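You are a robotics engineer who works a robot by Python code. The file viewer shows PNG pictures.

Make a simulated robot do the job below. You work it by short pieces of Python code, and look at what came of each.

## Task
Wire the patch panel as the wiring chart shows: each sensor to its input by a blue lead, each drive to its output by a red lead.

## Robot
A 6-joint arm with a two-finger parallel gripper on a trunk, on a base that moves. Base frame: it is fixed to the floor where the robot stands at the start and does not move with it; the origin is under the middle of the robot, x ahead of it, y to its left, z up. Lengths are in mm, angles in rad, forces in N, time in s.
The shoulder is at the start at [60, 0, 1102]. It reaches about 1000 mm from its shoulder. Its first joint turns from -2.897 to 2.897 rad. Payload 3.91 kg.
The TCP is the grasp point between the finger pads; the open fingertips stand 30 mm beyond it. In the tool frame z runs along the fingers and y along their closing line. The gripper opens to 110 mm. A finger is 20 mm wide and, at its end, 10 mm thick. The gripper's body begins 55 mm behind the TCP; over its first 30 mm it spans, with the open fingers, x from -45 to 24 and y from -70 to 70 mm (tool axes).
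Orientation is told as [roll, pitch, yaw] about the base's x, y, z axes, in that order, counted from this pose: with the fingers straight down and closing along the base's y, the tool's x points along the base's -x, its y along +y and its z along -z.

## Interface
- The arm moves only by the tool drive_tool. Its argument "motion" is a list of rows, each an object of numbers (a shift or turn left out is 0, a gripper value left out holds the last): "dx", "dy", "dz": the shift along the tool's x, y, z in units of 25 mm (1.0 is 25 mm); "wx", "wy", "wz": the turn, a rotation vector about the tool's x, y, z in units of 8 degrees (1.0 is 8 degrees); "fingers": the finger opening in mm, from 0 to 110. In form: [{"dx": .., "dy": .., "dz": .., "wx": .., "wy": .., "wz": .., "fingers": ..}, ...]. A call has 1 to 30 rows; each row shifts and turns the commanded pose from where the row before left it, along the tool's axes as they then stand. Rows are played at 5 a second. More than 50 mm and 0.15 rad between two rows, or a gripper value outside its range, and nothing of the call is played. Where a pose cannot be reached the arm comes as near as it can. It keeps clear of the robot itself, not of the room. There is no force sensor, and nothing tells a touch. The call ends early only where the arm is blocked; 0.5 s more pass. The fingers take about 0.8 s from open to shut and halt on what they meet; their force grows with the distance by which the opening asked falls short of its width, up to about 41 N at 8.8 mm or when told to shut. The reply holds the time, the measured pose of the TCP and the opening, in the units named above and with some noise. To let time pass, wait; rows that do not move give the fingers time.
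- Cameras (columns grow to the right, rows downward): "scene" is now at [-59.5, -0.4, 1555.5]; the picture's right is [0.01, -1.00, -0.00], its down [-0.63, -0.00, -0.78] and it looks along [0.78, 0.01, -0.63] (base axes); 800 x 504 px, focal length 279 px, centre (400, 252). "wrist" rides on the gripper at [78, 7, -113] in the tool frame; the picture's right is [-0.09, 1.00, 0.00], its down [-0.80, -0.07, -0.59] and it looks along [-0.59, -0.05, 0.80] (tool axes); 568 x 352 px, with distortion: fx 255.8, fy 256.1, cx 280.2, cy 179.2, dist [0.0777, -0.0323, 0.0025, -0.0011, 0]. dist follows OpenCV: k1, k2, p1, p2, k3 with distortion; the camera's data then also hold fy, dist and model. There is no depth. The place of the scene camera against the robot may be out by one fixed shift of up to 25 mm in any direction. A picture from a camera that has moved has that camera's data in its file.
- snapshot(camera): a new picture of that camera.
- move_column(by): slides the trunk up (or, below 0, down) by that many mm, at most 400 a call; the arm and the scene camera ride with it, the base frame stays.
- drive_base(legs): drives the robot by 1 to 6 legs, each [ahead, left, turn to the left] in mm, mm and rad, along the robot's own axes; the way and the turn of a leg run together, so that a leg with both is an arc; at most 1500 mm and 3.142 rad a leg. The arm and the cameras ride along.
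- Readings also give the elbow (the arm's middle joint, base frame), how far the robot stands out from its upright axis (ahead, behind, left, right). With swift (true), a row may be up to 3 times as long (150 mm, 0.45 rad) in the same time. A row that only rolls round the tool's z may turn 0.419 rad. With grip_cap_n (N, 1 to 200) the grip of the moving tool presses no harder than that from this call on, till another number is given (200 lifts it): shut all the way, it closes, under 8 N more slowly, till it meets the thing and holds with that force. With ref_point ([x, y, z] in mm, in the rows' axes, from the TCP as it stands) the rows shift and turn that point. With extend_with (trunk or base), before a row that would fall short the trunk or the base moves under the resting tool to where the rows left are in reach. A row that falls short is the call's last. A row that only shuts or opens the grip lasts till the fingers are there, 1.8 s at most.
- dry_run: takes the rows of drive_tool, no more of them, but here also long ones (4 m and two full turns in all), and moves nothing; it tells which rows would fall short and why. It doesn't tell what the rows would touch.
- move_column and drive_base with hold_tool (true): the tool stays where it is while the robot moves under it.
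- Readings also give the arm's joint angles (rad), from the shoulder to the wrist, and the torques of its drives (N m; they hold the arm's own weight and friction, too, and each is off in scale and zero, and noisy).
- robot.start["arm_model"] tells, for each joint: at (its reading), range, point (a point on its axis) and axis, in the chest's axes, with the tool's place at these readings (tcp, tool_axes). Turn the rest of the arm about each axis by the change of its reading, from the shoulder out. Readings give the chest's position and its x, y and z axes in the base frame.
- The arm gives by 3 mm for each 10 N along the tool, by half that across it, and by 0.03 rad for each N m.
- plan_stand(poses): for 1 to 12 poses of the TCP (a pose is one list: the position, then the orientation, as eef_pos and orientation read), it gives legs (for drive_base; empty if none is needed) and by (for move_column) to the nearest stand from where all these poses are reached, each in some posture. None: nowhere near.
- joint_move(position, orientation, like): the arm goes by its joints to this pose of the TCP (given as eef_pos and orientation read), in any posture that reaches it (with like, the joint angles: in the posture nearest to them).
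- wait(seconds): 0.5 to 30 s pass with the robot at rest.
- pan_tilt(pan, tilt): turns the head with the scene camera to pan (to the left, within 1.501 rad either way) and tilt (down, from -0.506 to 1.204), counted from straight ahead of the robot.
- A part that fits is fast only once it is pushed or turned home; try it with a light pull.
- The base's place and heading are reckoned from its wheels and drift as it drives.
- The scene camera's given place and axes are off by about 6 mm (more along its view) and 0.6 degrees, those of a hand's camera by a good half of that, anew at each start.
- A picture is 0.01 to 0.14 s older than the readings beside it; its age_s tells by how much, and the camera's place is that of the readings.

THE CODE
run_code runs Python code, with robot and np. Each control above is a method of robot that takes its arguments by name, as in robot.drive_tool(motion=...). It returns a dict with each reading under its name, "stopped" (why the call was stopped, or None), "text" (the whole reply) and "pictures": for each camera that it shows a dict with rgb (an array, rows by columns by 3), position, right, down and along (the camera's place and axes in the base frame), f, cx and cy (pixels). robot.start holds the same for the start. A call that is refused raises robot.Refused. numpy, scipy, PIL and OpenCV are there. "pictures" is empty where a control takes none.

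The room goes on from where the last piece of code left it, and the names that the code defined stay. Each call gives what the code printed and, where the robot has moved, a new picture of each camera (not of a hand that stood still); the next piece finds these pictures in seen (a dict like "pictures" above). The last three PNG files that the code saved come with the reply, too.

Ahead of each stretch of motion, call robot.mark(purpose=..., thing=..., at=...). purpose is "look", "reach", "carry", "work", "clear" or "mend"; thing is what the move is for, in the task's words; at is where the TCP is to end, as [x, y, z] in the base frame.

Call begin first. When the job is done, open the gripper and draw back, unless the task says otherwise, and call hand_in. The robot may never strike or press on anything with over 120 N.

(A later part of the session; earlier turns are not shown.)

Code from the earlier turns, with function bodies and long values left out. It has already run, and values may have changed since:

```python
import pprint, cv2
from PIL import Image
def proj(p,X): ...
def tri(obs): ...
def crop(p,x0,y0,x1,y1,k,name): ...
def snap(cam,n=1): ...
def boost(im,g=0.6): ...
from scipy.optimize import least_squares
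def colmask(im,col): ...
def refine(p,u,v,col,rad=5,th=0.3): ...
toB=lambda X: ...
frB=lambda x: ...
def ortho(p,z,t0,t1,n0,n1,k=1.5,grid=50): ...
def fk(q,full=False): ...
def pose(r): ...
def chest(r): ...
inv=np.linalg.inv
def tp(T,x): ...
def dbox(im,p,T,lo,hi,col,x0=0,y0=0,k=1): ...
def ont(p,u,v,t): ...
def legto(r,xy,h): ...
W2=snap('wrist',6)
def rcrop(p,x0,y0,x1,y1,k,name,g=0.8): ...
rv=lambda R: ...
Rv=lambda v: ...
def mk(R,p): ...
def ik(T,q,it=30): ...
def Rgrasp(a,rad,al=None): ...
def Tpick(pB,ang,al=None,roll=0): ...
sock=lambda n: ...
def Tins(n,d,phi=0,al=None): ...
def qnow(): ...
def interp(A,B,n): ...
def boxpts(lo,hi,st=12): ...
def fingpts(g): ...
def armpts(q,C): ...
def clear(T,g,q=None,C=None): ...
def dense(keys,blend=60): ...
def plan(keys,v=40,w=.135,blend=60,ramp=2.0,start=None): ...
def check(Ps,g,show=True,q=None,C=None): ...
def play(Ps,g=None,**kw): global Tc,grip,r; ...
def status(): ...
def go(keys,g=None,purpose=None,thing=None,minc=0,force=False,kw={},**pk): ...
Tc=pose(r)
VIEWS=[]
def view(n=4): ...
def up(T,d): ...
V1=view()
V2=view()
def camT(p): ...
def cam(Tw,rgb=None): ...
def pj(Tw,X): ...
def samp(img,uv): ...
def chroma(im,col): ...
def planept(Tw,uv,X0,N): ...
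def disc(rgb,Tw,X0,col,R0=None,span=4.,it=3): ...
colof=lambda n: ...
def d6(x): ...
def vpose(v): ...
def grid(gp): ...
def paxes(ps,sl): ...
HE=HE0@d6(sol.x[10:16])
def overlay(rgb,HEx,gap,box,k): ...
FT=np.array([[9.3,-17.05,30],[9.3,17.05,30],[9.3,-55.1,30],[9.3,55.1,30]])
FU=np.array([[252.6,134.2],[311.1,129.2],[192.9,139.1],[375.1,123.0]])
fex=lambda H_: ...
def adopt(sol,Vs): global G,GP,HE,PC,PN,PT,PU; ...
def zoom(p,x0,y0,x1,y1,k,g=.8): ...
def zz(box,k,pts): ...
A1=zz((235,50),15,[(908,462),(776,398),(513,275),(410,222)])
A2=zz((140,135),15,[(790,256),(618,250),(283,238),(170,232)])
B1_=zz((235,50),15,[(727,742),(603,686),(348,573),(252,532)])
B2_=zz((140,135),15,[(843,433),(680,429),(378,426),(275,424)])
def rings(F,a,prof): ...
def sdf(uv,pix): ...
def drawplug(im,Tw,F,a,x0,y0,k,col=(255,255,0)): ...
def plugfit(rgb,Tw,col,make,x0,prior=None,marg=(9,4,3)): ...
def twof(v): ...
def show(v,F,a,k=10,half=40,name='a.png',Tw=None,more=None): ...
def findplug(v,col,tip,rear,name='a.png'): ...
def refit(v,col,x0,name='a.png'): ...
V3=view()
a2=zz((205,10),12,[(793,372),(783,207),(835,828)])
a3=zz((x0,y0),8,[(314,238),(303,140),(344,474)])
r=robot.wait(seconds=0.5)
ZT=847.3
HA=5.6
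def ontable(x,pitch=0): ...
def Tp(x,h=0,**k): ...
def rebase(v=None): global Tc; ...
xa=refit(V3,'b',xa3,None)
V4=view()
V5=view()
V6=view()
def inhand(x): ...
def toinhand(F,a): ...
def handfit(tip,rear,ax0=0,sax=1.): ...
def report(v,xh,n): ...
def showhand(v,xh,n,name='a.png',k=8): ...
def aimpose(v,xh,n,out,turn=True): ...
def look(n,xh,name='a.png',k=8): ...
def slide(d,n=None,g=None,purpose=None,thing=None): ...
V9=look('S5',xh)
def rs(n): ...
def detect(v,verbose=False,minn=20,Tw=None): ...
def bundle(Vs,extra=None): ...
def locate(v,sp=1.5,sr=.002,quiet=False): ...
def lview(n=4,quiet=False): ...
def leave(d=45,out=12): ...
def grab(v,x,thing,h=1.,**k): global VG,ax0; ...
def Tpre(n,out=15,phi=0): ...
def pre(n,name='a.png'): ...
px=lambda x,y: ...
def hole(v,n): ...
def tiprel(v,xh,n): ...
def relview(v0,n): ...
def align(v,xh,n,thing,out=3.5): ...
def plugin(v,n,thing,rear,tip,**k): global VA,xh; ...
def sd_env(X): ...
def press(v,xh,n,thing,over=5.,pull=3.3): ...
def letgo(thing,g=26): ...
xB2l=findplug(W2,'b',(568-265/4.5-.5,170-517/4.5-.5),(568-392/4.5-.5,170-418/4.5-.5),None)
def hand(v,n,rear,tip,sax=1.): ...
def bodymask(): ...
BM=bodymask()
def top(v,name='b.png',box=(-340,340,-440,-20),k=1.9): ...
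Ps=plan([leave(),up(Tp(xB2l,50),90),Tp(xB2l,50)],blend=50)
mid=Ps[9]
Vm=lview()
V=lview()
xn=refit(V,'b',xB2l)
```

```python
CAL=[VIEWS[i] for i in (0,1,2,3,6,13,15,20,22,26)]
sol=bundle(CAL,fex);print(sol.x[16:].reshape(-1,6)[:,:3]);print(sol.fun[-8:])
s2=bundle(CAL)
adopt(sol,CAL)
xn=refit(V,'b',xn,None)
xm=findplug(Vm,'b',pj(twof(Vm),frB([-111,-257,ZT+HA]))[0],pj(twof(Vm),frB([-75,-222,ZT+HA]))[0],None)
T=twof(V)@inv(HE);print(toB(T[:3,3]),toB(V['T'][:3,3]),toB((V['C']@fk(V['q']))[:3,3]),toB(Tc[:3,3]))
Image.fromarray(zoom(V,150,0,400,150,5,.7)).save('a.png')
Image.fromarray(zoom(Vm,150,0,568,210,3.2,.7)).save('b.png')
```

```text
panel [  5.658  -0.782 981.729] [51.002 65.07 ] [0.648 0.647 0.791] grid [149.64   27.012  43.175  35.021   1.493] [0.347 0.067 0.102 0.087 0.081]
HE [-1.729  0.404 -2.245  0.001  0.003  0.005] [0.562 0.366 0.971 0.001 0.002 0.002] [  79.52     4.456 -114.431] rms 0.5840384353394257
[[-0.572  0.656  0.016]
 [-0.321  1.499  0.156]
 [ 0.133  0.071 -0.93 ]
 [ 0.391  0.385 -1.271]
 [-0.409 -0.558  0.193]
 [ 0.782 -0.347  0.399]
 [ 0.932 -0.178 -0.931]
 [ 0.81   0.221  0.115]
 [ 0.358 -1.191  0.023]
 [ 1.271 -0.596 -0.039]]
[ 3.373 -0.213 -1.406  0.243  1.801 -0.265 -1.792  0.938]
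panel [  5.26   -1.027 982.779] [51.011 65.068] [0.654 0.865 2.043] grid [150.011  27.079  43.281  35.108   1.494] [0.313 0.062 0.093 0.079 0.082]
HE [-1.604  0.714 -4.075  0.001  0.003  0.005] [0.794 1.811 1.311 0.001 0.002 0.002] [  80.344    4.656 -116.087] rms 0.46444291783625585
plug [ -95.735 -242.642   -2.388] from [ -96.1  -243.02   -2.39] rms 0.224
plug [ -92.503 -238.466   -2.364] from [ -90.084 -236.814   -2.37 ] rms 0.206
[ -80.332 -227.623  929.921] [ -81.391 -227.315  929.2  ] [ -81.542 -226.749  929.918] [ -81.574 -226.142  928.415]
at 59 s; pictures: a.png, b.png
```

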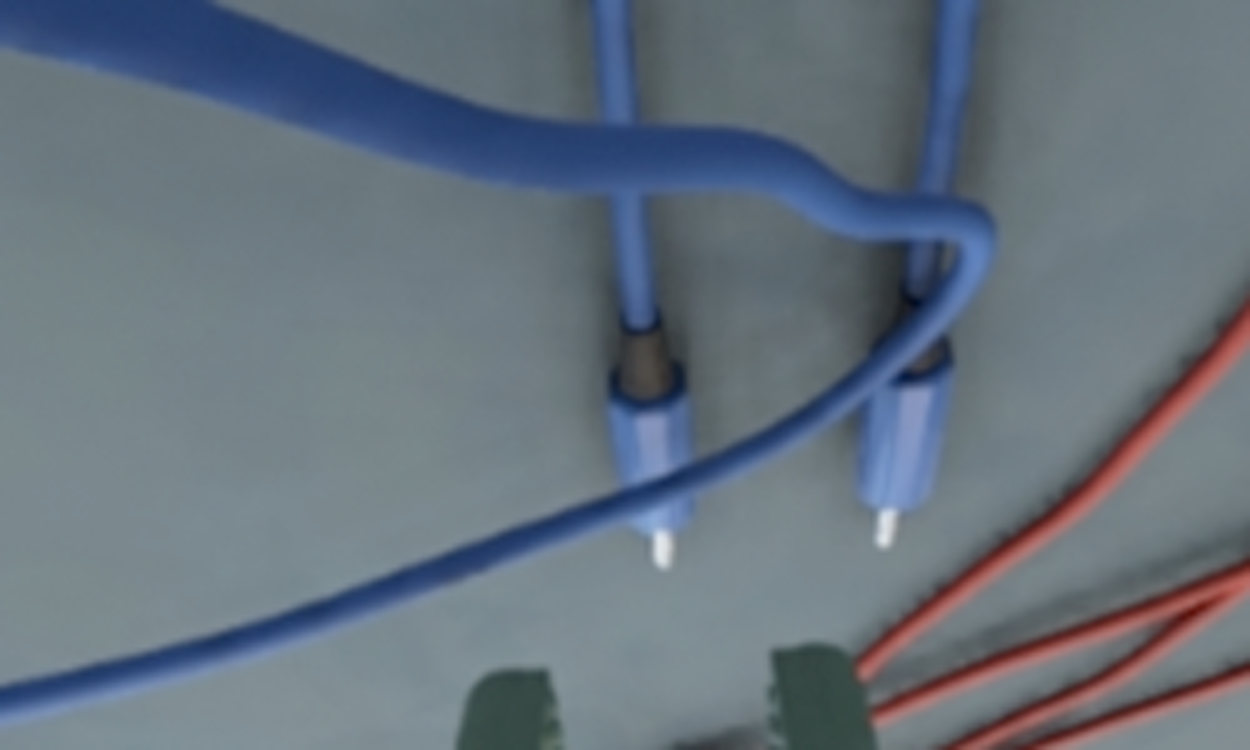

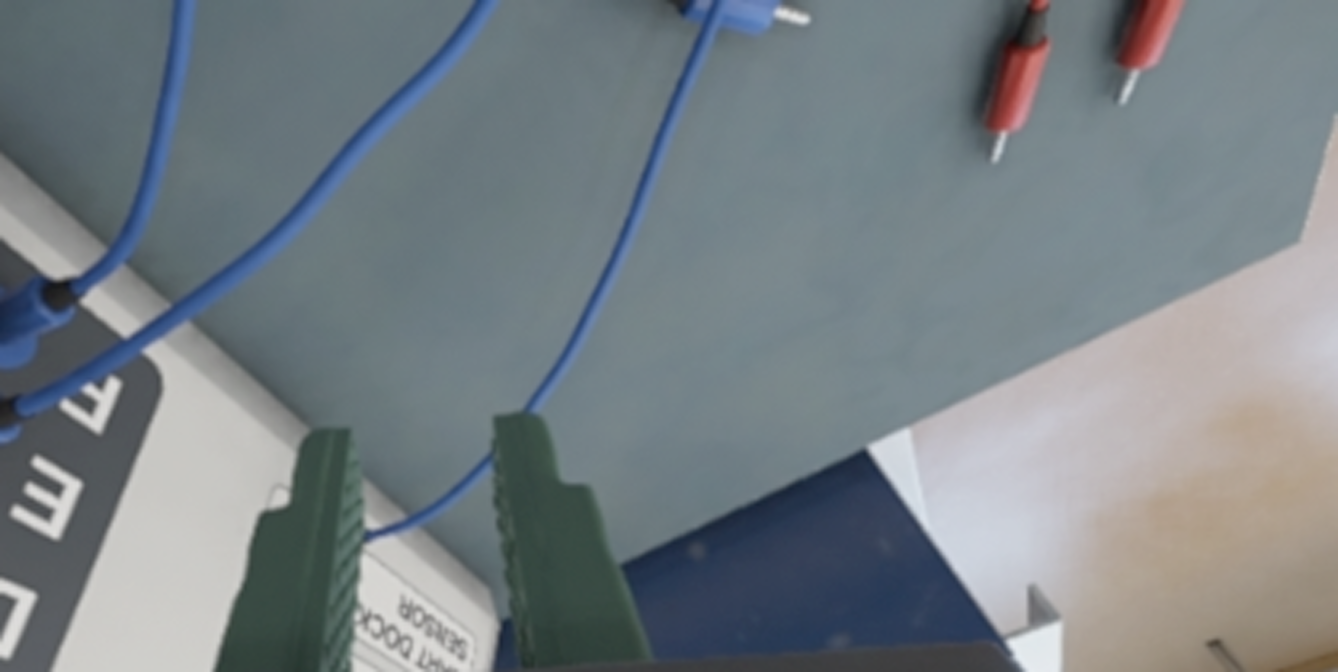

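```python
fex=lambda H_:((pj(H_,FT)-FU)/2.).ravel()
sol=bundle(CAL,fex);adopt(sol,CAL)
zs=[]
for U1,U2 in((A1,A2),(B1_,B2_)):
    zs+=[tri([(cam(V1['Tw']),*a),(cam(V2['Tw']),*b)])[0][2] for a,b in zip(U1,U2)]
print(np.round(zs,1))
print([round(tri([(cam(V2['Tw']),*a),(cam(V3['Tw']),*b)])[0][2]-o,1) for a,b,o in zip(a2,a3,(3.3,2.1,.8))])
for v in (V4,V5,V9,VIEWS[17],VIEWS[24]): locate(v,quiet=True)
print('corner at touch',[toB(tp(twof(v)@inv(HE),[9.5,0,30]))[0][2].round(1) for v in (V4,V5,VIEWS[14],VIEWS[21])])
for ZT in (849.,850.,851.):
    print('ZT',ZT)
    for hov,x0_,vg,vp,vh,n,rear,tip in [(V3,xa,V5,V6,V9,'S5',(323,302),(368,636)),(VIEWS[13],[120.4,-147.9,2.089],VIEWS[14],VIEWS[15],VIEWS[17],'F',(323,283),(364,620)),(VIEWS[20],[-54.3,-156.1,.693],VIEWS[21],VIEWS[22],VIEWS[24],'E',(324,313),(362,640))]:
        x,_=plugfit(hov['rgb'],twof(hov),'b',ontable,x0_)
        Ti=inv(twof(vg)@inv(HE));F,a=ontable(x);z_=toinhand(tp(Ti,F)[0],Ti[:3,:3]@a)
        xh_=handfit(np.array(px(*tip))-[0,2.05],np.array(px(*rear))-[0,3.1],z_[0]);print('   table',z_.round(2),'home',tiprel(vh,xh_,n).round(2))
```

```text
panel [  5.339  -0.967 982.515] [51.012 65.069] [0.625 0.646 0.972] grid [149.921  27.063  43.255  35.087   1.493] [0.313 0.062 0.093 0.079 0.081]
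HE [-1.636  0.622 -3.622  0.001  0.003  0.005] [0.626 0.701 0.962 0.001 0.002 0.002] [  80.152    4.607 -115.668] rms 0.4800029453418388
[856.1 856.4 856.7 855.9 855.6 856.4 856.8 856.3]
[np.float64(854.1), np.float64(854.1), np.float64(854.2)]
Traceback (most recent call last):
  File "code44", line 9, in <module>
    for v in (V4,V5,V9,VIEWS[17],VIEWS[24]): locate(v,quiet=True)
                                             ~~~~~~^^^^^^^^^^^^^^
  File "code34", line 32, in locate
    X=np.array([sock(n) for n in ns]);U=np.array([v['obs'][n] for n in ns]);sg=np.array([[.12 if v['cnt'].get(n,48)>42 else .35] for n in ns])
                                                                                                 ~^^^^^^^
KeyError: 'cnt'
at 59 s; pictures: none, as the robot has not moved
```

```python
for v in (V4,V5,V9,VIEWS[17],VIEWS[24]): detect(v);locate(v,quiet=True)
print('corner at touch',[toB(tp(twof(v)@inv(HE),[9.5,0,30]))[0][2].round(1) for v in (V4,V5,VIEWS[14],VIEWS[21])])
for ZT in (849.,850.,851.):
    print('ZT',ZT)
    for hov,x0_,vg,vp,vh,n,rear,tip in [(V3,xa,V5,V6,V9,'S5',(323,302),(368,636)),(VIEWS[13],[120.4,-147.9,2.089],VIEWS[14],VIEWS[15],VIEWS[17],'F',(323,283),(364,620)),(VIEWS[20],[-54.3,-156.1,.693],VIEWS[21],VIEWS[22],VIEWS[24],'E',(324,313),(362,640))]:
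        x,_=plugfit(hov['rgb'],twof(hov),'b',ontable,x0_)
        Ti=inv(twof(vg)@inv(HE));F,a=ontable(x);z_=toinhand(tp(Ti,F)[0],Ti[:3,:3]@a)
        xh_=handfit(np.array(px(*tip))-[0,2.05],np.array(px(*rear))-[0,3.1],z_[0]);print('   table',z_.round(2),'home',tiprel(vh,xh_,n).round(2))
```

```text
corner at touch [np.float64(850.7), np.float64(850.6), np.float64(850.2), np.float64(850.0)]
ZT 849.0
in hand [-1.72  -0.475 -0.299 -0.014  0.   ] [ 0.  0.  0. -0.]
   table [-1.69 -1.67 -1.62 -0.01  0.01] home [ -0.18   0.04 -14.81]
in hand [-1.751 -1.561 -0.315 -0.014 -0.006] [0. 0. 0. 0.]
   table [-1.64 -1.22 -0.49  0.   -0.  ] home [  0.18  -1.21 -16.1 ]
in hand [-0.995 -0.405 -0.43  -0.021 -0.01 ] [ 0.  0. -0. -0.]
   table [-0.97 -1.02  1.99  0.01 -0.  ] home [  0.13  -0.58 -15.38]
ZT 850.0
in hand [-2.994  0.313 -0.254 -0.019 -0.   ] [ 0.  0.  0. -0.]
   table [-3.02 -0.66 -1.61 -0.01  0.01] home [ -0.2    0.66 -13.52]
in hand [-2.786 -0.912 -0.279 -0.018 -0.006] [ 0.  0. -0.  0.]
   table [-2.73 -0.22 -0.46  0.    0.  ] home [  0.16  -0.7  -15.06]
in hand [-1.984  0.204 -0.395 -0.025 -0.01 ] [ 0.  0. -0. -0.]
   table [-2.   -0.02  2.24  0.01 -0.  ] home [  0.11  -0.1  -14.38]
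ZT 851.0
in hand [-4.258  1.095 -0.209 -0.024 -0.   ] [ 0.  0.  0. -0.]
   table [-4.34  0.35 -1.6  -0.01  0.01] home [ -0.22   1.28 -12.24]
in hand [-3.793 -0.281 -0.243 -0.022 -0.006] [ 0.  0. -0. -0.]
   table [-3.78  0.77 -0.45  0.   -0.  ] home [  0.14  -0.19 -14.04]
in hand [-2.952  0.799 -0.36  -0.029 -0.01 ] [ 0.  0. -0. -0.]
   table [-3.02  0.97  2.49  0.01 -0.  ] home [  0.09   0.37 -13.4 ]
at 59 s; pictures: none, as the robot has not moved
```

```python
ZT=850.;XH0=np.array([0,0,-.3,-.015,0])
xn=refit(V,'b',xn,None)
def inplug(X,x):
    B=toB(X);d=B[:2]-x[:2];c_,s_=np.cos(x[2]),np.sin(x[2]);return np.array([d@[c_,s_],d@[s_,-c_],B[2]-ZT])
Z=np.array([0,0,1.])
for x_,y_ in [(400,585),(520,540),(655,492),(740,455),(800,422),(880,370),(940,310),(975,240)]:
    print((x_,y_),[inplug(planept(twof(V),(150+x_/5-.5,y_/5-.5),Z*(ZT+h),Z),xn).round(0) for h in (12,18,26)])
# same strand seen from the earlier picture
for x_,y_ in [(715,20),(690,80),(660,160)]:
    print([inplug(planept(twof(Vm),(150+x_/3.2-.5,y_/3.2-.5),Z*(ZT+h),Z),xm).round(0) for h in (12,18,26)])
print(refit(Vm,'b',xm,None))
```

```text
plug [ -93.245 -240.558   -2.391] from [ -95.735 -242.642   -2.388] rms 0.227
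(400, 585) [array([18., 41., 12.]), array([10., 39., 18.]), array([-0., 36., 26.])]
(520, 540) [array([10., 21., 12.]), array([ 2., 20., 18.]), array([-8., 18., 26.])]
(655, 492) [array([ 2.,  0., 12.]), array([-5., -0., 18.]), array([-15.,  -0.,  26.])]
(740, 455) [array([ -4., -12.,  12.]), array([-11., -12.,  18.]), array([-20., -11.,  26.])]
(800, 422) [array([-10., -20.,  12.]), array([-16., -19.,  18.]), array([-25., -18.,  26.])]
(880, 370) [array([-17., -30.,  12.]), array([-23., -29.,  18.]), array([-31., -27.,  26.])]
(940, 310) [array([-26., -37.,  12.]), array([-32., -35.,  18.]), array([-39., -33.,  26.])]
(975, 240) [array([-35., -39.,  12.]), array([-41., -37.,  18.]), array([-48., -35.,  26.])]
[array([-4.,  2., 12.]), array([-8.,  1., 18.]), array([-12.,  -1.,  26.])]
[array([-4., 17., 12.]), array([-7., 15., 18.]), array([-12.,  13.,  26.])]
[array([-2., 40., 12.]), array([-5., 37., 18.]), array([-10.,  34.,  26.])]
plug [ -91.524 -238.582   -2.367] from [ -92.503 -238.466   -2.364] rms 0.212
[ -91.524 -238.582   -2.367]
at 59 s; pictures: none, as the robot has not moved
```

```python
def back(x,d): return [x[0]-d*np.cos(x[2]),x[1]-d*np.sin(x[2]),x[2]]
rebase(V)
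go([(Tp(back(xn,33),32),12),(Tp(back(xn,33),3),8),Tp(back(xn,4),2)],g=23,purpose='reach',thing='blue lead',v=13,minc=-1,ramp=1)
V=lview()
Image.fromarray(zoom(V,215,70,355,215,7,.6)).save('b.png')
show(V,*ontable(xn),k=8)
```

```text
rows 8 ikerr 0.0 limit margin 0.53 (j5) min|j5| 1.11 dq 0.03 qend [-0.18  0.99  1.4   0.48  1.11 -2.46] {'fing-table': 2.1}
t 61.4 tcpB [ -81.5 -225.2  881.3] err [-1.8  2.7 -1.8] rot [ 0.001  0.002 -0.001] gap 22.4 tq [-0.01, -23.19, -0.7, -3.26, -0.17, 0.78, -0.1] trunk [-517.0, 23.0]
no sockets
at 61 s; pictures: scene, wrist, b.png, a.png
```

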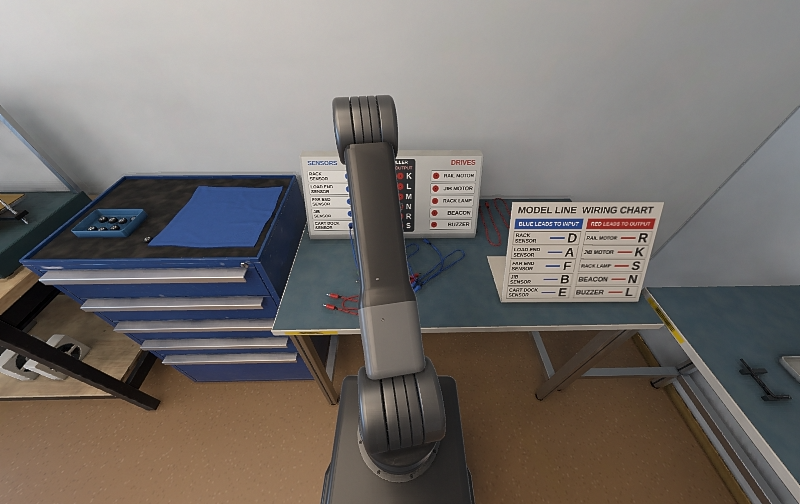

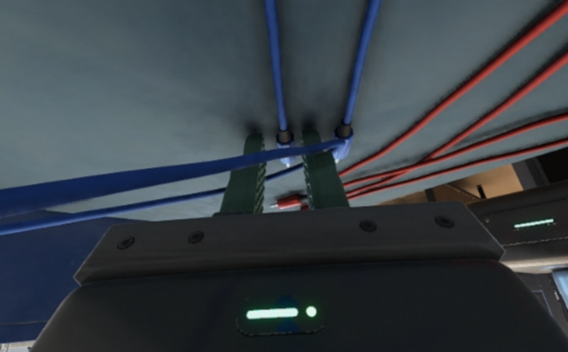

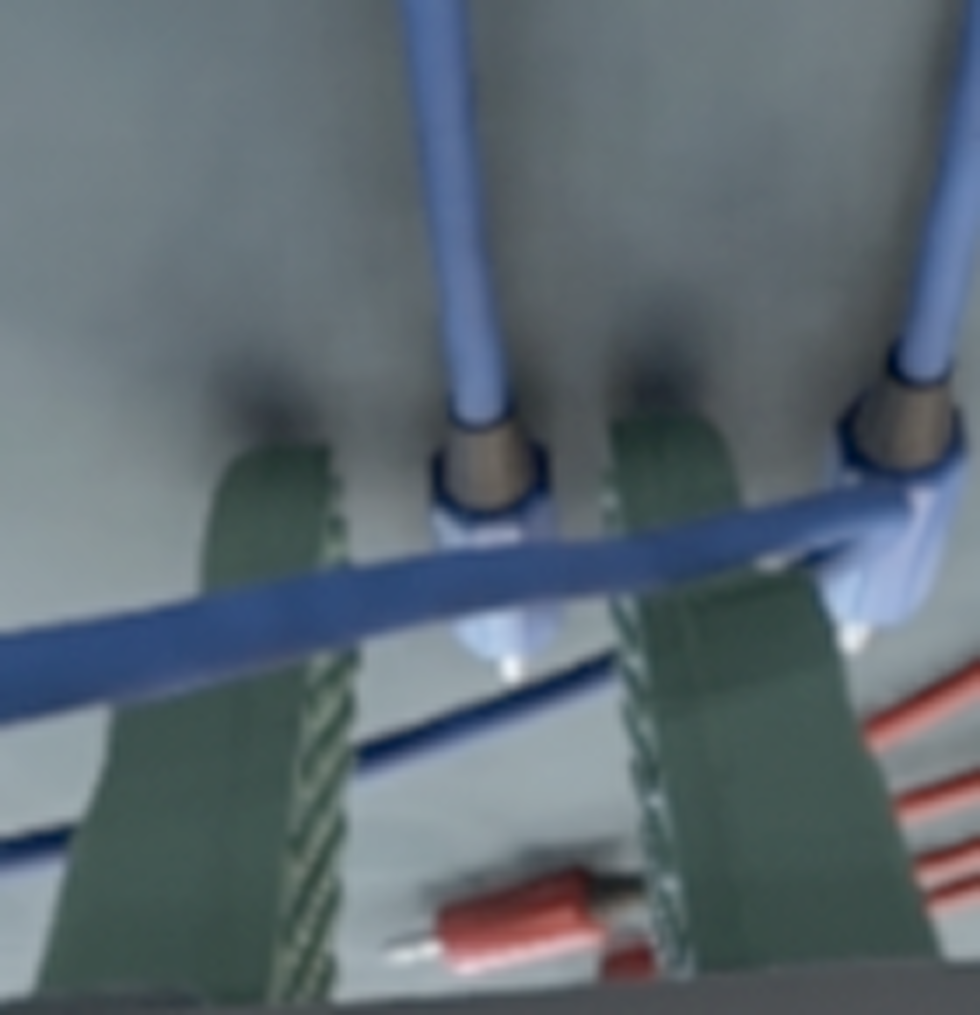

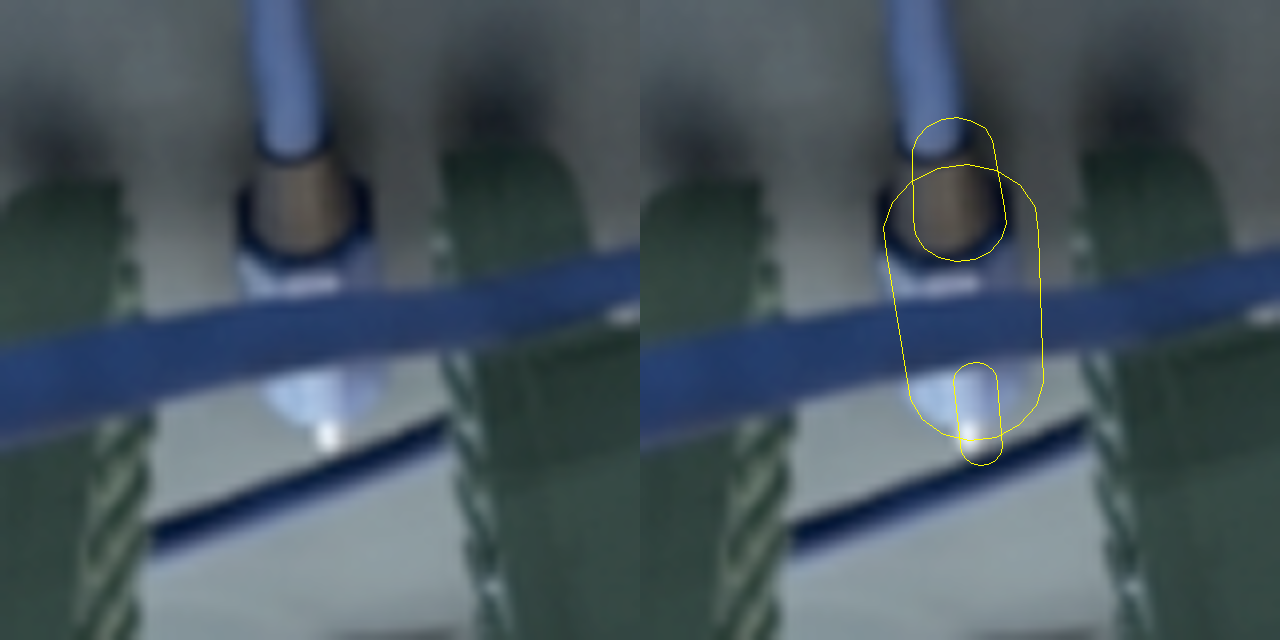

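```python
def grab(v,x,thing,h=-.8,**k):
    global ax0,VG
    rebase(v);T=Tp(x,h,**k)
    go([T],purpose='reach',thing=thing,v=16,minc=-2,ramp=1.5)
    play([Tc],g=0);status();VG=lview(quiet=True)
    Ti=inv(twof(VG)@inv(HE));F,a=ontable(x);z_=toinhand(tp(Ti,F)[0],Ti[:3,:3]@a);ax0=float(np.clip(z_[0],-2.5,2.5));print('from table',z_)
    if not 8<r['finger_gap']<12.5: raise RuntimeError('bad grip')
    rebase(VG)
xn2=back(xn,.8)
grab(V,xn2,'blue lead')
go([(Tp(back(xn2,38),3),10),Tp(back(xn2,42),95)],purpose='carry',thing='blue lead',v=20,minc=-2)
V=lview()
```

```text
rows 1 ikerr 0.0 limit margin 0.54 (j5) min|j5| 1.10 dq 0.01 qend [-0.18  0.99  1.41  0.49  1.1  -2.46] {'fing-table': -0.7}
t 61.9 tcpB [ -82.5 -229.   882.1] err [-0.4  1.1  1.8] rot [ 0.003  0.002 -0.001] gap 22.4 tq [-0.2, -21.83, -0.72, -1.67, -0.23, 1.2, -0.18] trunk [-517.0, 23.0]
t 63.3 tcpB [ -81.4 -231.5  880.9] err [ 0.6 -1.4  0.6] rot [0.002 0.002 0.001] gap 9.8 tq [-0.1, -21.84, -0.56, -4.21, -0.03, 0.5, -0.15] trunk [-517.0, 23.0]
no sockets
from table [ 0.198 -0.139 -1.773  0.001  0.002]
rows 9 ikerr 0.0 limit margin 0.53 (j5) min|j5| 1.10 dq 0.04 qend [-0.12  0.86  1.32  0.42  1.33 -2.4 ] {'fing-table': 0.4}
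t 65.5 tcpB [ -52.7 -200.6  975.9] err [-1.4  0.8 -0.2] rot [0.004 0.002 0.001] gap 9.8 tq [0.06, -22.74, -0.61, -5.83, -0.19, 0.52, -0.1] trunk [-517.0, 23.0]
no sockets
at 66 s; pictures: scene, wrist
```

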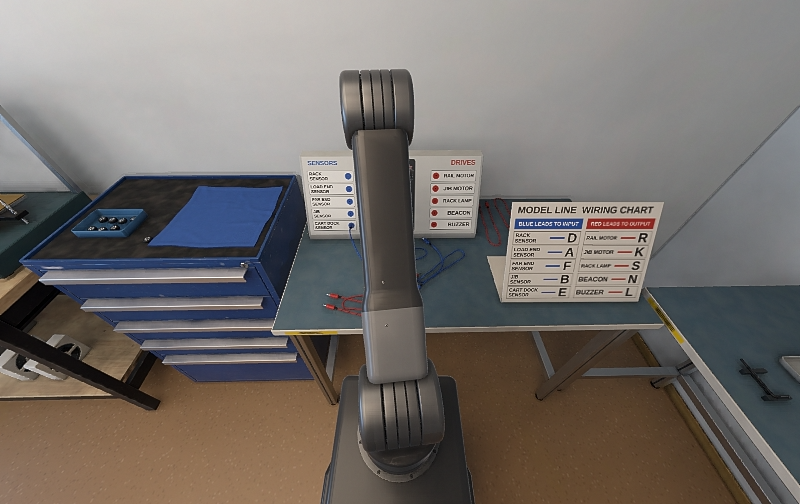

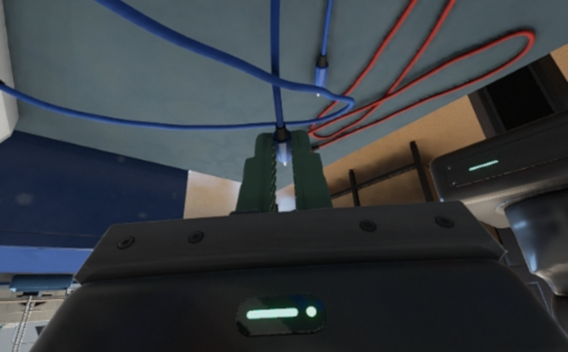

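```python
rebase()
go([Tpre('S4',65),Tpre('S4')],purpose='carry',thing='blue lead',v=28,w=.13,blend=30,minc=-1)
V=pre('S4')
```

```text
rows 22 ikerr 0.0 limit margin 0.60 (j5) min|j5| 0.88 dq 0.18 qend [-0.39  0.93  1.09 -0.04  1.03  0.38] {}
t 70.3 tcpB [-144.5  -61.3  990.5] err [-0.1  0.5 -1.8] rot [ 0.    -0.001 -0.006] gap 9.8 tq [0.19, -26.34, -0.61, -7.42, -0.82, 0.02, -0.12] trunk [-517.0, 23.0]
locate {'D': 33, 'E': 37, 'F': 36, 'L': 42, 'M': 48, 'N': 48, 'R': 48, 'S': 33} shift [0.22 0.51 0.62] [ 0.001  0.001 -0.001] res 0.12
at 70 s; pictures: scene, wrist, a.png
```

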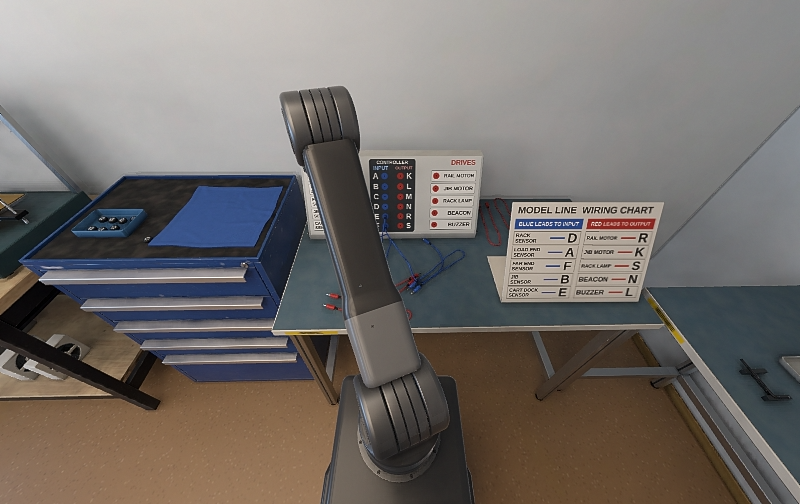

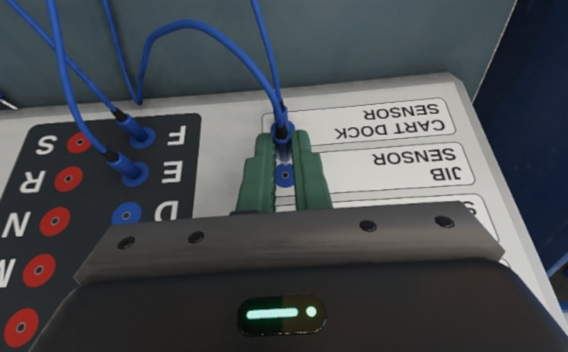

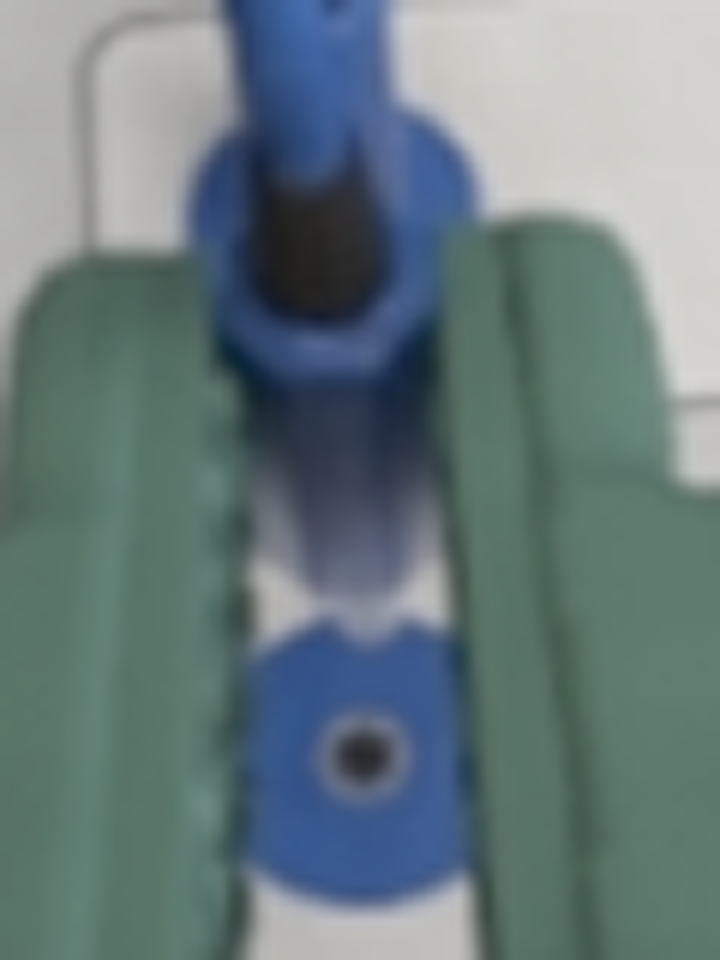

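```python
ok=plugin(V,'S4','blue lead',(324,320),(368,646))
v=VIEWS[25];v.pop('Tw');detect(v);locate(v)
x2=findplug(v,'b',(116,79),(46,33),None)
for dy in (0,-.15,-.3):
    print(dy,{k_:round(float(v_),1) for k_,v_ in clear(Tp([x2[0],x2[1],x2[2]+dy],-.8),20).items() if v_<30})
```

```text
in hand [ 0.153 -0.69  -0.38  -0.016 -0.   ] [0. 0. 0. 0.]
hole [284.752 174.571] model [284.918 174.856] contrast 53
tip rel. socket (t,u,out) [-1.32 -1.39 14.96] axis [-0.003 -0.018 -1.   ]
rows 3 ikerr 0.0 limit margin 0.97 (j4) min|j5| 1.02 dq 0.01 qend [-0.39  0.95  1.07 -0.04  1.02  0.38] {'fing-panel': 23.3}
t 71.2 tcpB [-143.7  -53.1  987.7] err [ 0.9 -1.2 -0.1] rot [ 0.001  0.002 -0.003] gap 9.8 tq [0.39, -26.43, -0.86, -7.55, -0.86, 0.0, -0.1] trunk [-517.0, 23.0]
aligned [-0.17  0.53  3.87] (['D', 'E', 'F', 'L', 'M', 'N', 'R', 'S'], 0.1)
pressed [  0.04   0.13 -15.3 ] (['S5', 'D', 'E', 'F', 'N'], 0.23) dtq [ 1.6  3.2  0.  -2.8 -0.3 -2.3 -0.1]
pulled 7.2 [ -0.41   0.   -14.75] dtq [-1.8 -0.2  0.2  1.1  0.6  1.  -0. ]
HOLDS
locate {'S3': 48, 'S4': 48, 'S5': 30, 'F': 31, 'N': 30, 'R': 48, 'S': 48, 'D4': 41, 'D5': 48} shift [-0.21  0.18 -0.23] [0.    0.002 0.   ] res 0.12
plug [130.866 -72.391   2.279] from [131.643 -72.427   2.303] rms 0.149
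0 {'fing-table': -0.7, 'fing-panel': 0.4, 'body-panel': 13.4}
-0.15 {'fing-table': -0.7, 'fing-panel': 2.0, 'body-panel': 21.3}
-0.3 {'fing-table': -0.7, 'fing-panel': 4.0, 'body-panel': 30.0}
at 73 s; pictures: scene, wrist, a.png, b.png
```

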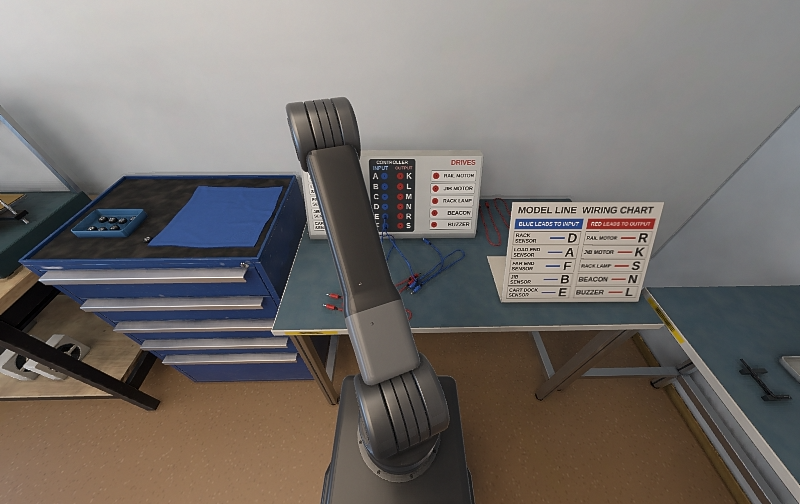

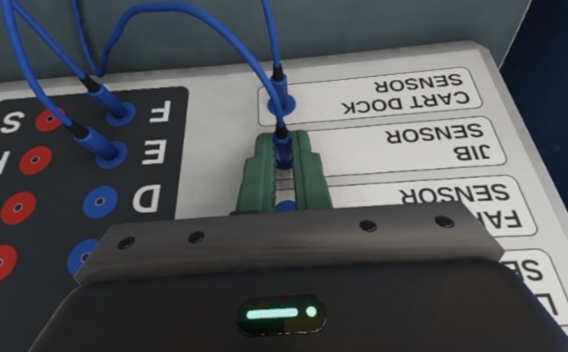

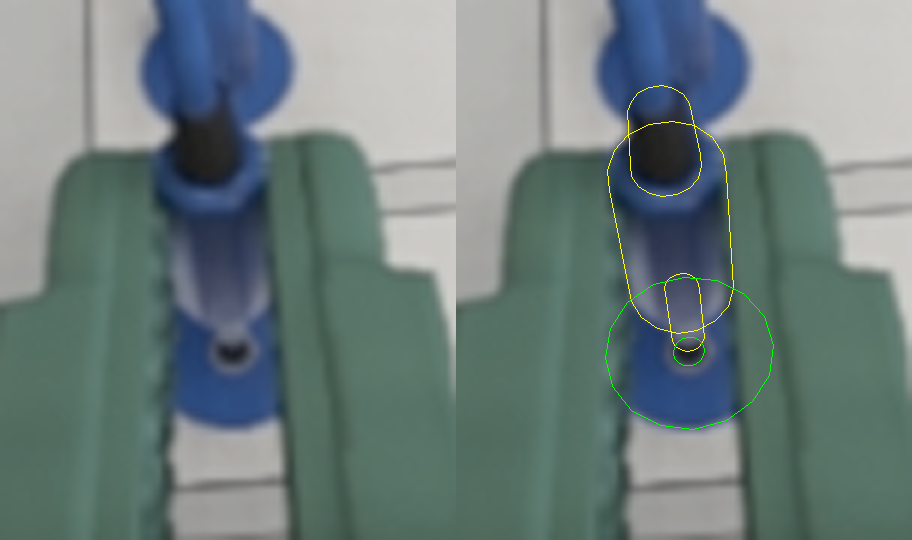

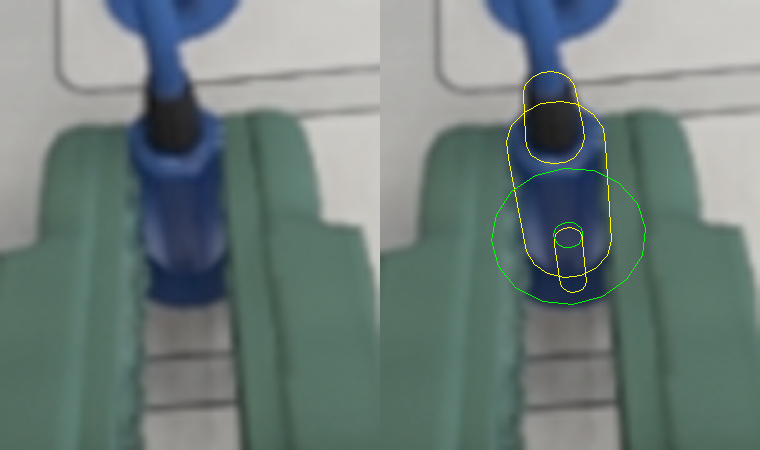

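```python
S=snap('scene',8)
def stop(S,name='a.png',box=(-340,340,-440,-20),k=1.9,dz=0):
    p=dict(S);p['rgb']=boost(S['rgb'],.8);p['position']=np.array(S['position'])+SOFF
    Image.fromarray(ortho(p,ZT+4+dz,*box,k)).save(name)
# offset of the scene camera from the sockets it sees
def sfit(S,ns):
    U=np.array([refine(S,*proj(dict(S,position=S['position']+SOFF),sock(n))[0],colof(n),3.6) for n in ns]);X=np.array([sock(n) for n in ns])
    so=least_squares(lambda o:np.r_[(proj(dict(S,position=S['position']+o),X)-U).ravel()/.3,(o-SOFF)/10],SOFF);print(so.x,so.fun.round(1));return so.x
SOFF=np.array([0,0,15.]);SOFF=sfit(S,['K','L','M','N','D1','D2','D3','D4','D5','A','B']);SOFF=sfit(S,['K','L','M','N','D1','D2','D3','D4','D5','A','B'])
stop(S);crop(S,370,215,490,320,10,'b.png')
```

```text
[-0.33   0.19  17.994] [-0.1  0.8 -0.1  2.   0.9  0.8  1.   1.1 -0.7 -3.  -0.5 -2.2  0.  -1.7  0.3 -0.9  0.9 -0.5 -0.8  1.1 -0.9  2.4 -0.   0.   0.3]
[-1.162 -0.495 19.671] [ 0.2  0.9  0.4 -0.1  0.7  0.8 -0.5  0.9 -0.8 -2.1 -0.5 -1.4 -0.  -0.9  0.3 -0.3  0.9  0.1  0.2  1.3 -0.8  0.8 -0.1 -0.1  0.2]
at 73 s; pictures: a.png, b.png
```

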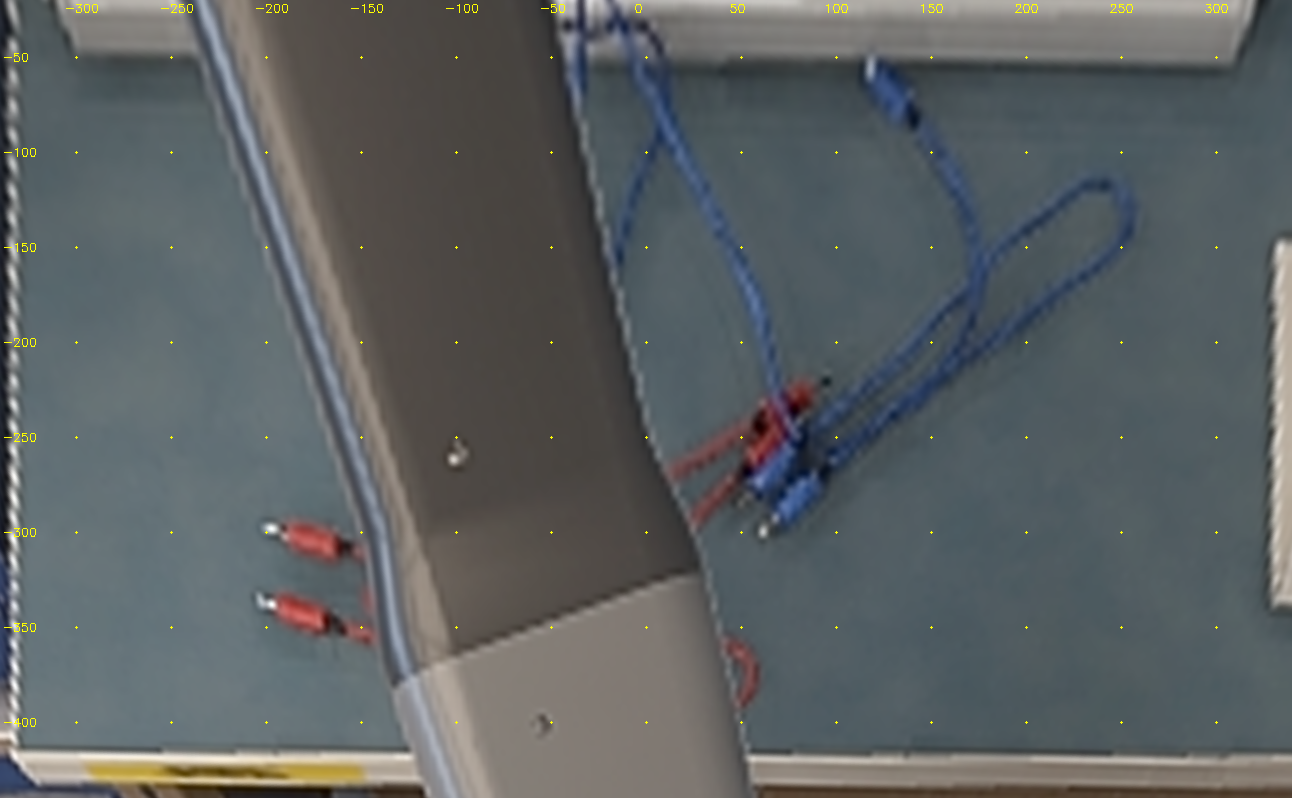

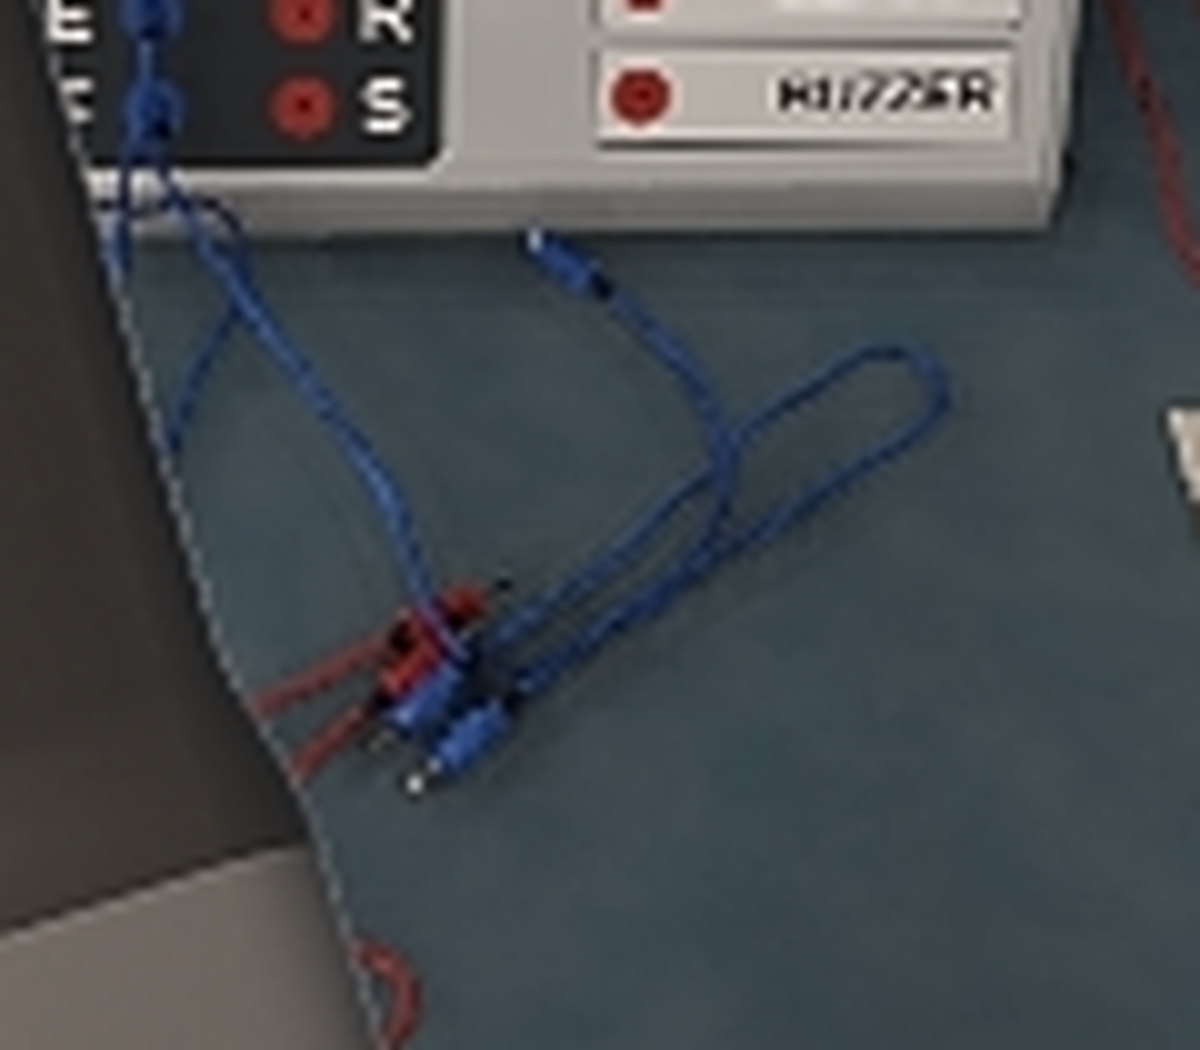

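```python
def side(x,d): return [x[0]+d*np.sin(x[2]),x[1]-d*np.cos(x[2]),x[2]]
def turn(x,d): return [x[0],x[1],x[2]+d]
xg=turn(side(back(x2,1.5),-1.5),-.12)
letgo('blue lead',22)
go([leave(),mk(Tp(xg,0)[:3,:3],frB([60,-100,1040])),Tp(xg,42)],purpose='reach',thing='blue lead',minc=-1,blend=70)
V=lview();xn=refit(V,'b',x2)
```

```text
rows 12 ikerr 0.0 limit margin 0.93 (j4) min|j5| 0.63 dq 0.30 qend [ 0.22  0.93  1.33  0.68  0.63 -1.34] {'fing-panel': 15.2, 'fing-plugs': 5.6}
t 77.6 tcpB [141.6 -87.4 923.6] err [ 2.9 -0.9  0.5] rot [-0.003 -0.004  0.003] gap 22.0 tq [0.1, -24.57, -0.74, -5.78, -0.22, -0.03, -0.08] trunk [-517.0, 23.0]
locate {'F': 22, 'S': 48, 'D5': 26} shift [ 0.13  0.93 -0.11] [-0. -0.  0.] res 0.06
plug [130.538 -72.157   2.288] from [130.866 -72.391   2.279] rms 0.231
at 78 s; pictures: scene, wrist, a.png
```

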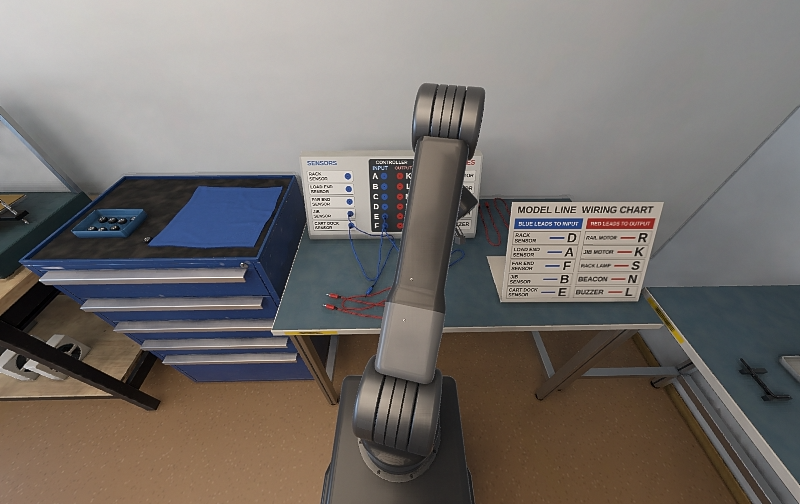

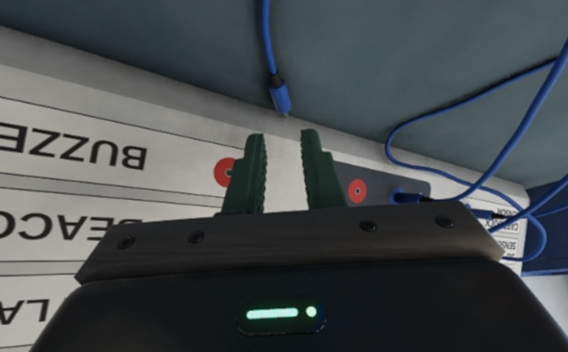

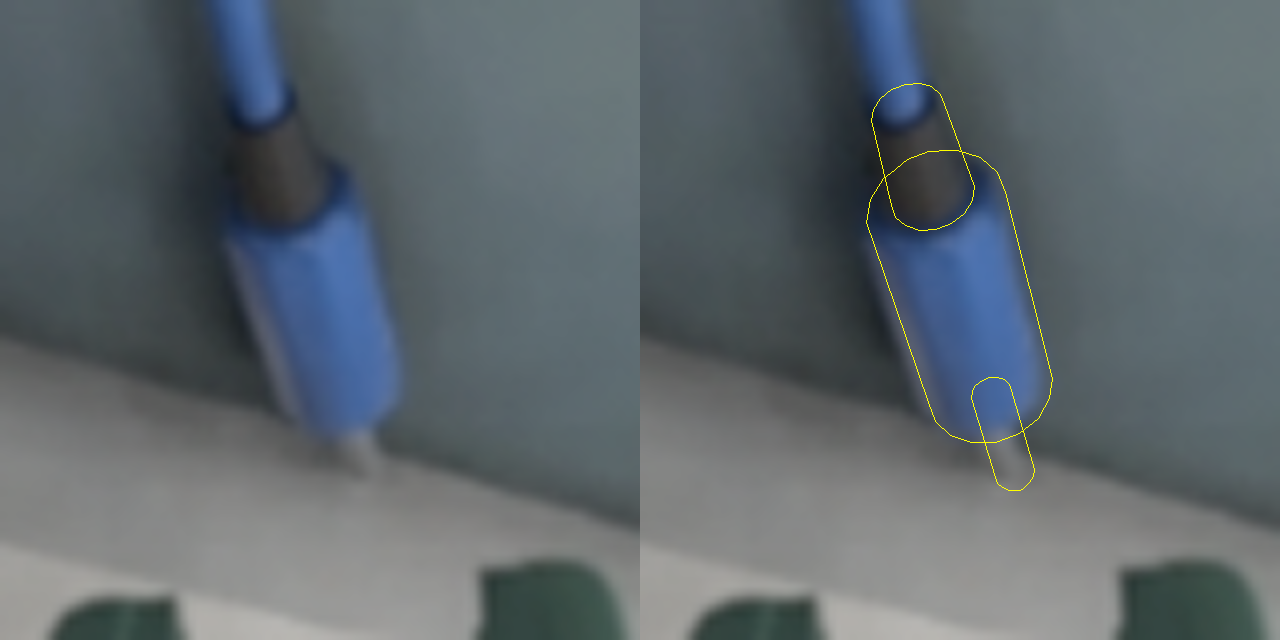

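```python
xg=turn(side(back(xn,1.5),-.6),-.10)
rebase(V);go([Tp(back(xg,3),15)],purpose='reach',thing='blue lead',v=16,minc=-1,ramp=1)
V=lview();xn2=refit(V,'b',xn,'b.png')
assert np.hypot(*(xn2-xn)[:2])<3
xg=turn(side(back(xn2,1.0),-.6),-.10)
grab(V,xg,'blue lead');ax0+=1.0
go([(Tp(back(xg,22),45),20),mk(Tpre('S3')[:3,:3],frB([20,-125,1060])),Tpre('S3',50),Tpre('S3')],purpose='carry',thing='blue lead',v=28,w=.12,blend=50,minc=-2)
V=pre('S3')
```

```text
rows 3 ikerr 0.0 limit margin 1.08 (j1) min|j5| 0.62 dq 0.04 qend [ 0.23  0.98  1.31  0.72  0.62 -1.42] {'fing-table': 15.1, 'fing-panel': 6.1}
t 78.6 tcpB [140.1 -89.  894. ] err [-1.1 -1.  -2.1] rot [ 0.001 -0.002  0.   ] gap 22.0 tq [0.63, -24.15, -0.59, -5.81, -0.1, 0.12, -0.13] trunk [-517.0, 23.0]
no sockets
plug [132.105 -74.406   2.291] from [130.538 -72.157   2.288] rms 0.230
rows 3 ikerr 0.0 limit margin 1.05 (j1) min|j5| 0.60 dq 0.01 qend [ 0.23  1.01  1.31  0.74  0.6  -1.45] {'fing-table': -0.7, 'fing-panel': 3.9, 'body-panel': 20.8}
t 79.6 tcpB [140.9 -86.5 881.7] err [0.1 0.8 1.4] rot [ 0.003 -0.002  0.003] gap 22.0 tq [0.17, -24.99, -0.75, -5.05, -0.17, 0.21, -0.08] trunk [-517.0, 23.0]
t 80.3 tcpB [139.2 -86.6 880.8] err [-1.5  0.8  0.5] rot [ 0.001 -0.     0.003] gap 10.0 tq [0.47, -25.06, -0.67, -6.84, -0.13, -0.19, -0.06] trunk [-517.0, 23.0]
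no sockets
from table [-1.048 -1.484 -0.611 -0.001  0.003]
rows 18 ikerr 0.0 limit margin 0.86 (j4) min|j5| 0.60 dq 0.26 qend [-0.38  0.92  0.99 -0.03  1.15  0.37] {'fing-table': 9.1, 'fing-panel': 9.6}
t 84.9 tcpB [-145.5  -44.3 1030.2] err [-1.  -0.7 -1.4] rot [ 0.008 -0.002 -0.003] gap 9.9 tq [0.34, -26.33, -0.77, -8.45, -0.74, -0.01, -0.14] trunk [-517.0, 23.0]
locate {'S4': 21, 'S5': 20, 'C': 48, 'D': 48, 'E': 35, 'F': 36, 'K': 48, 'L': 48, 'M': 48, 'N': 48, 'R': 48, 'S': 48} shift [-0.23  0.02  0.07] [-0.    -0.001 -0.001] res 0.22
at 85 s; pictures: scene, wrist, b.png, a.png
```

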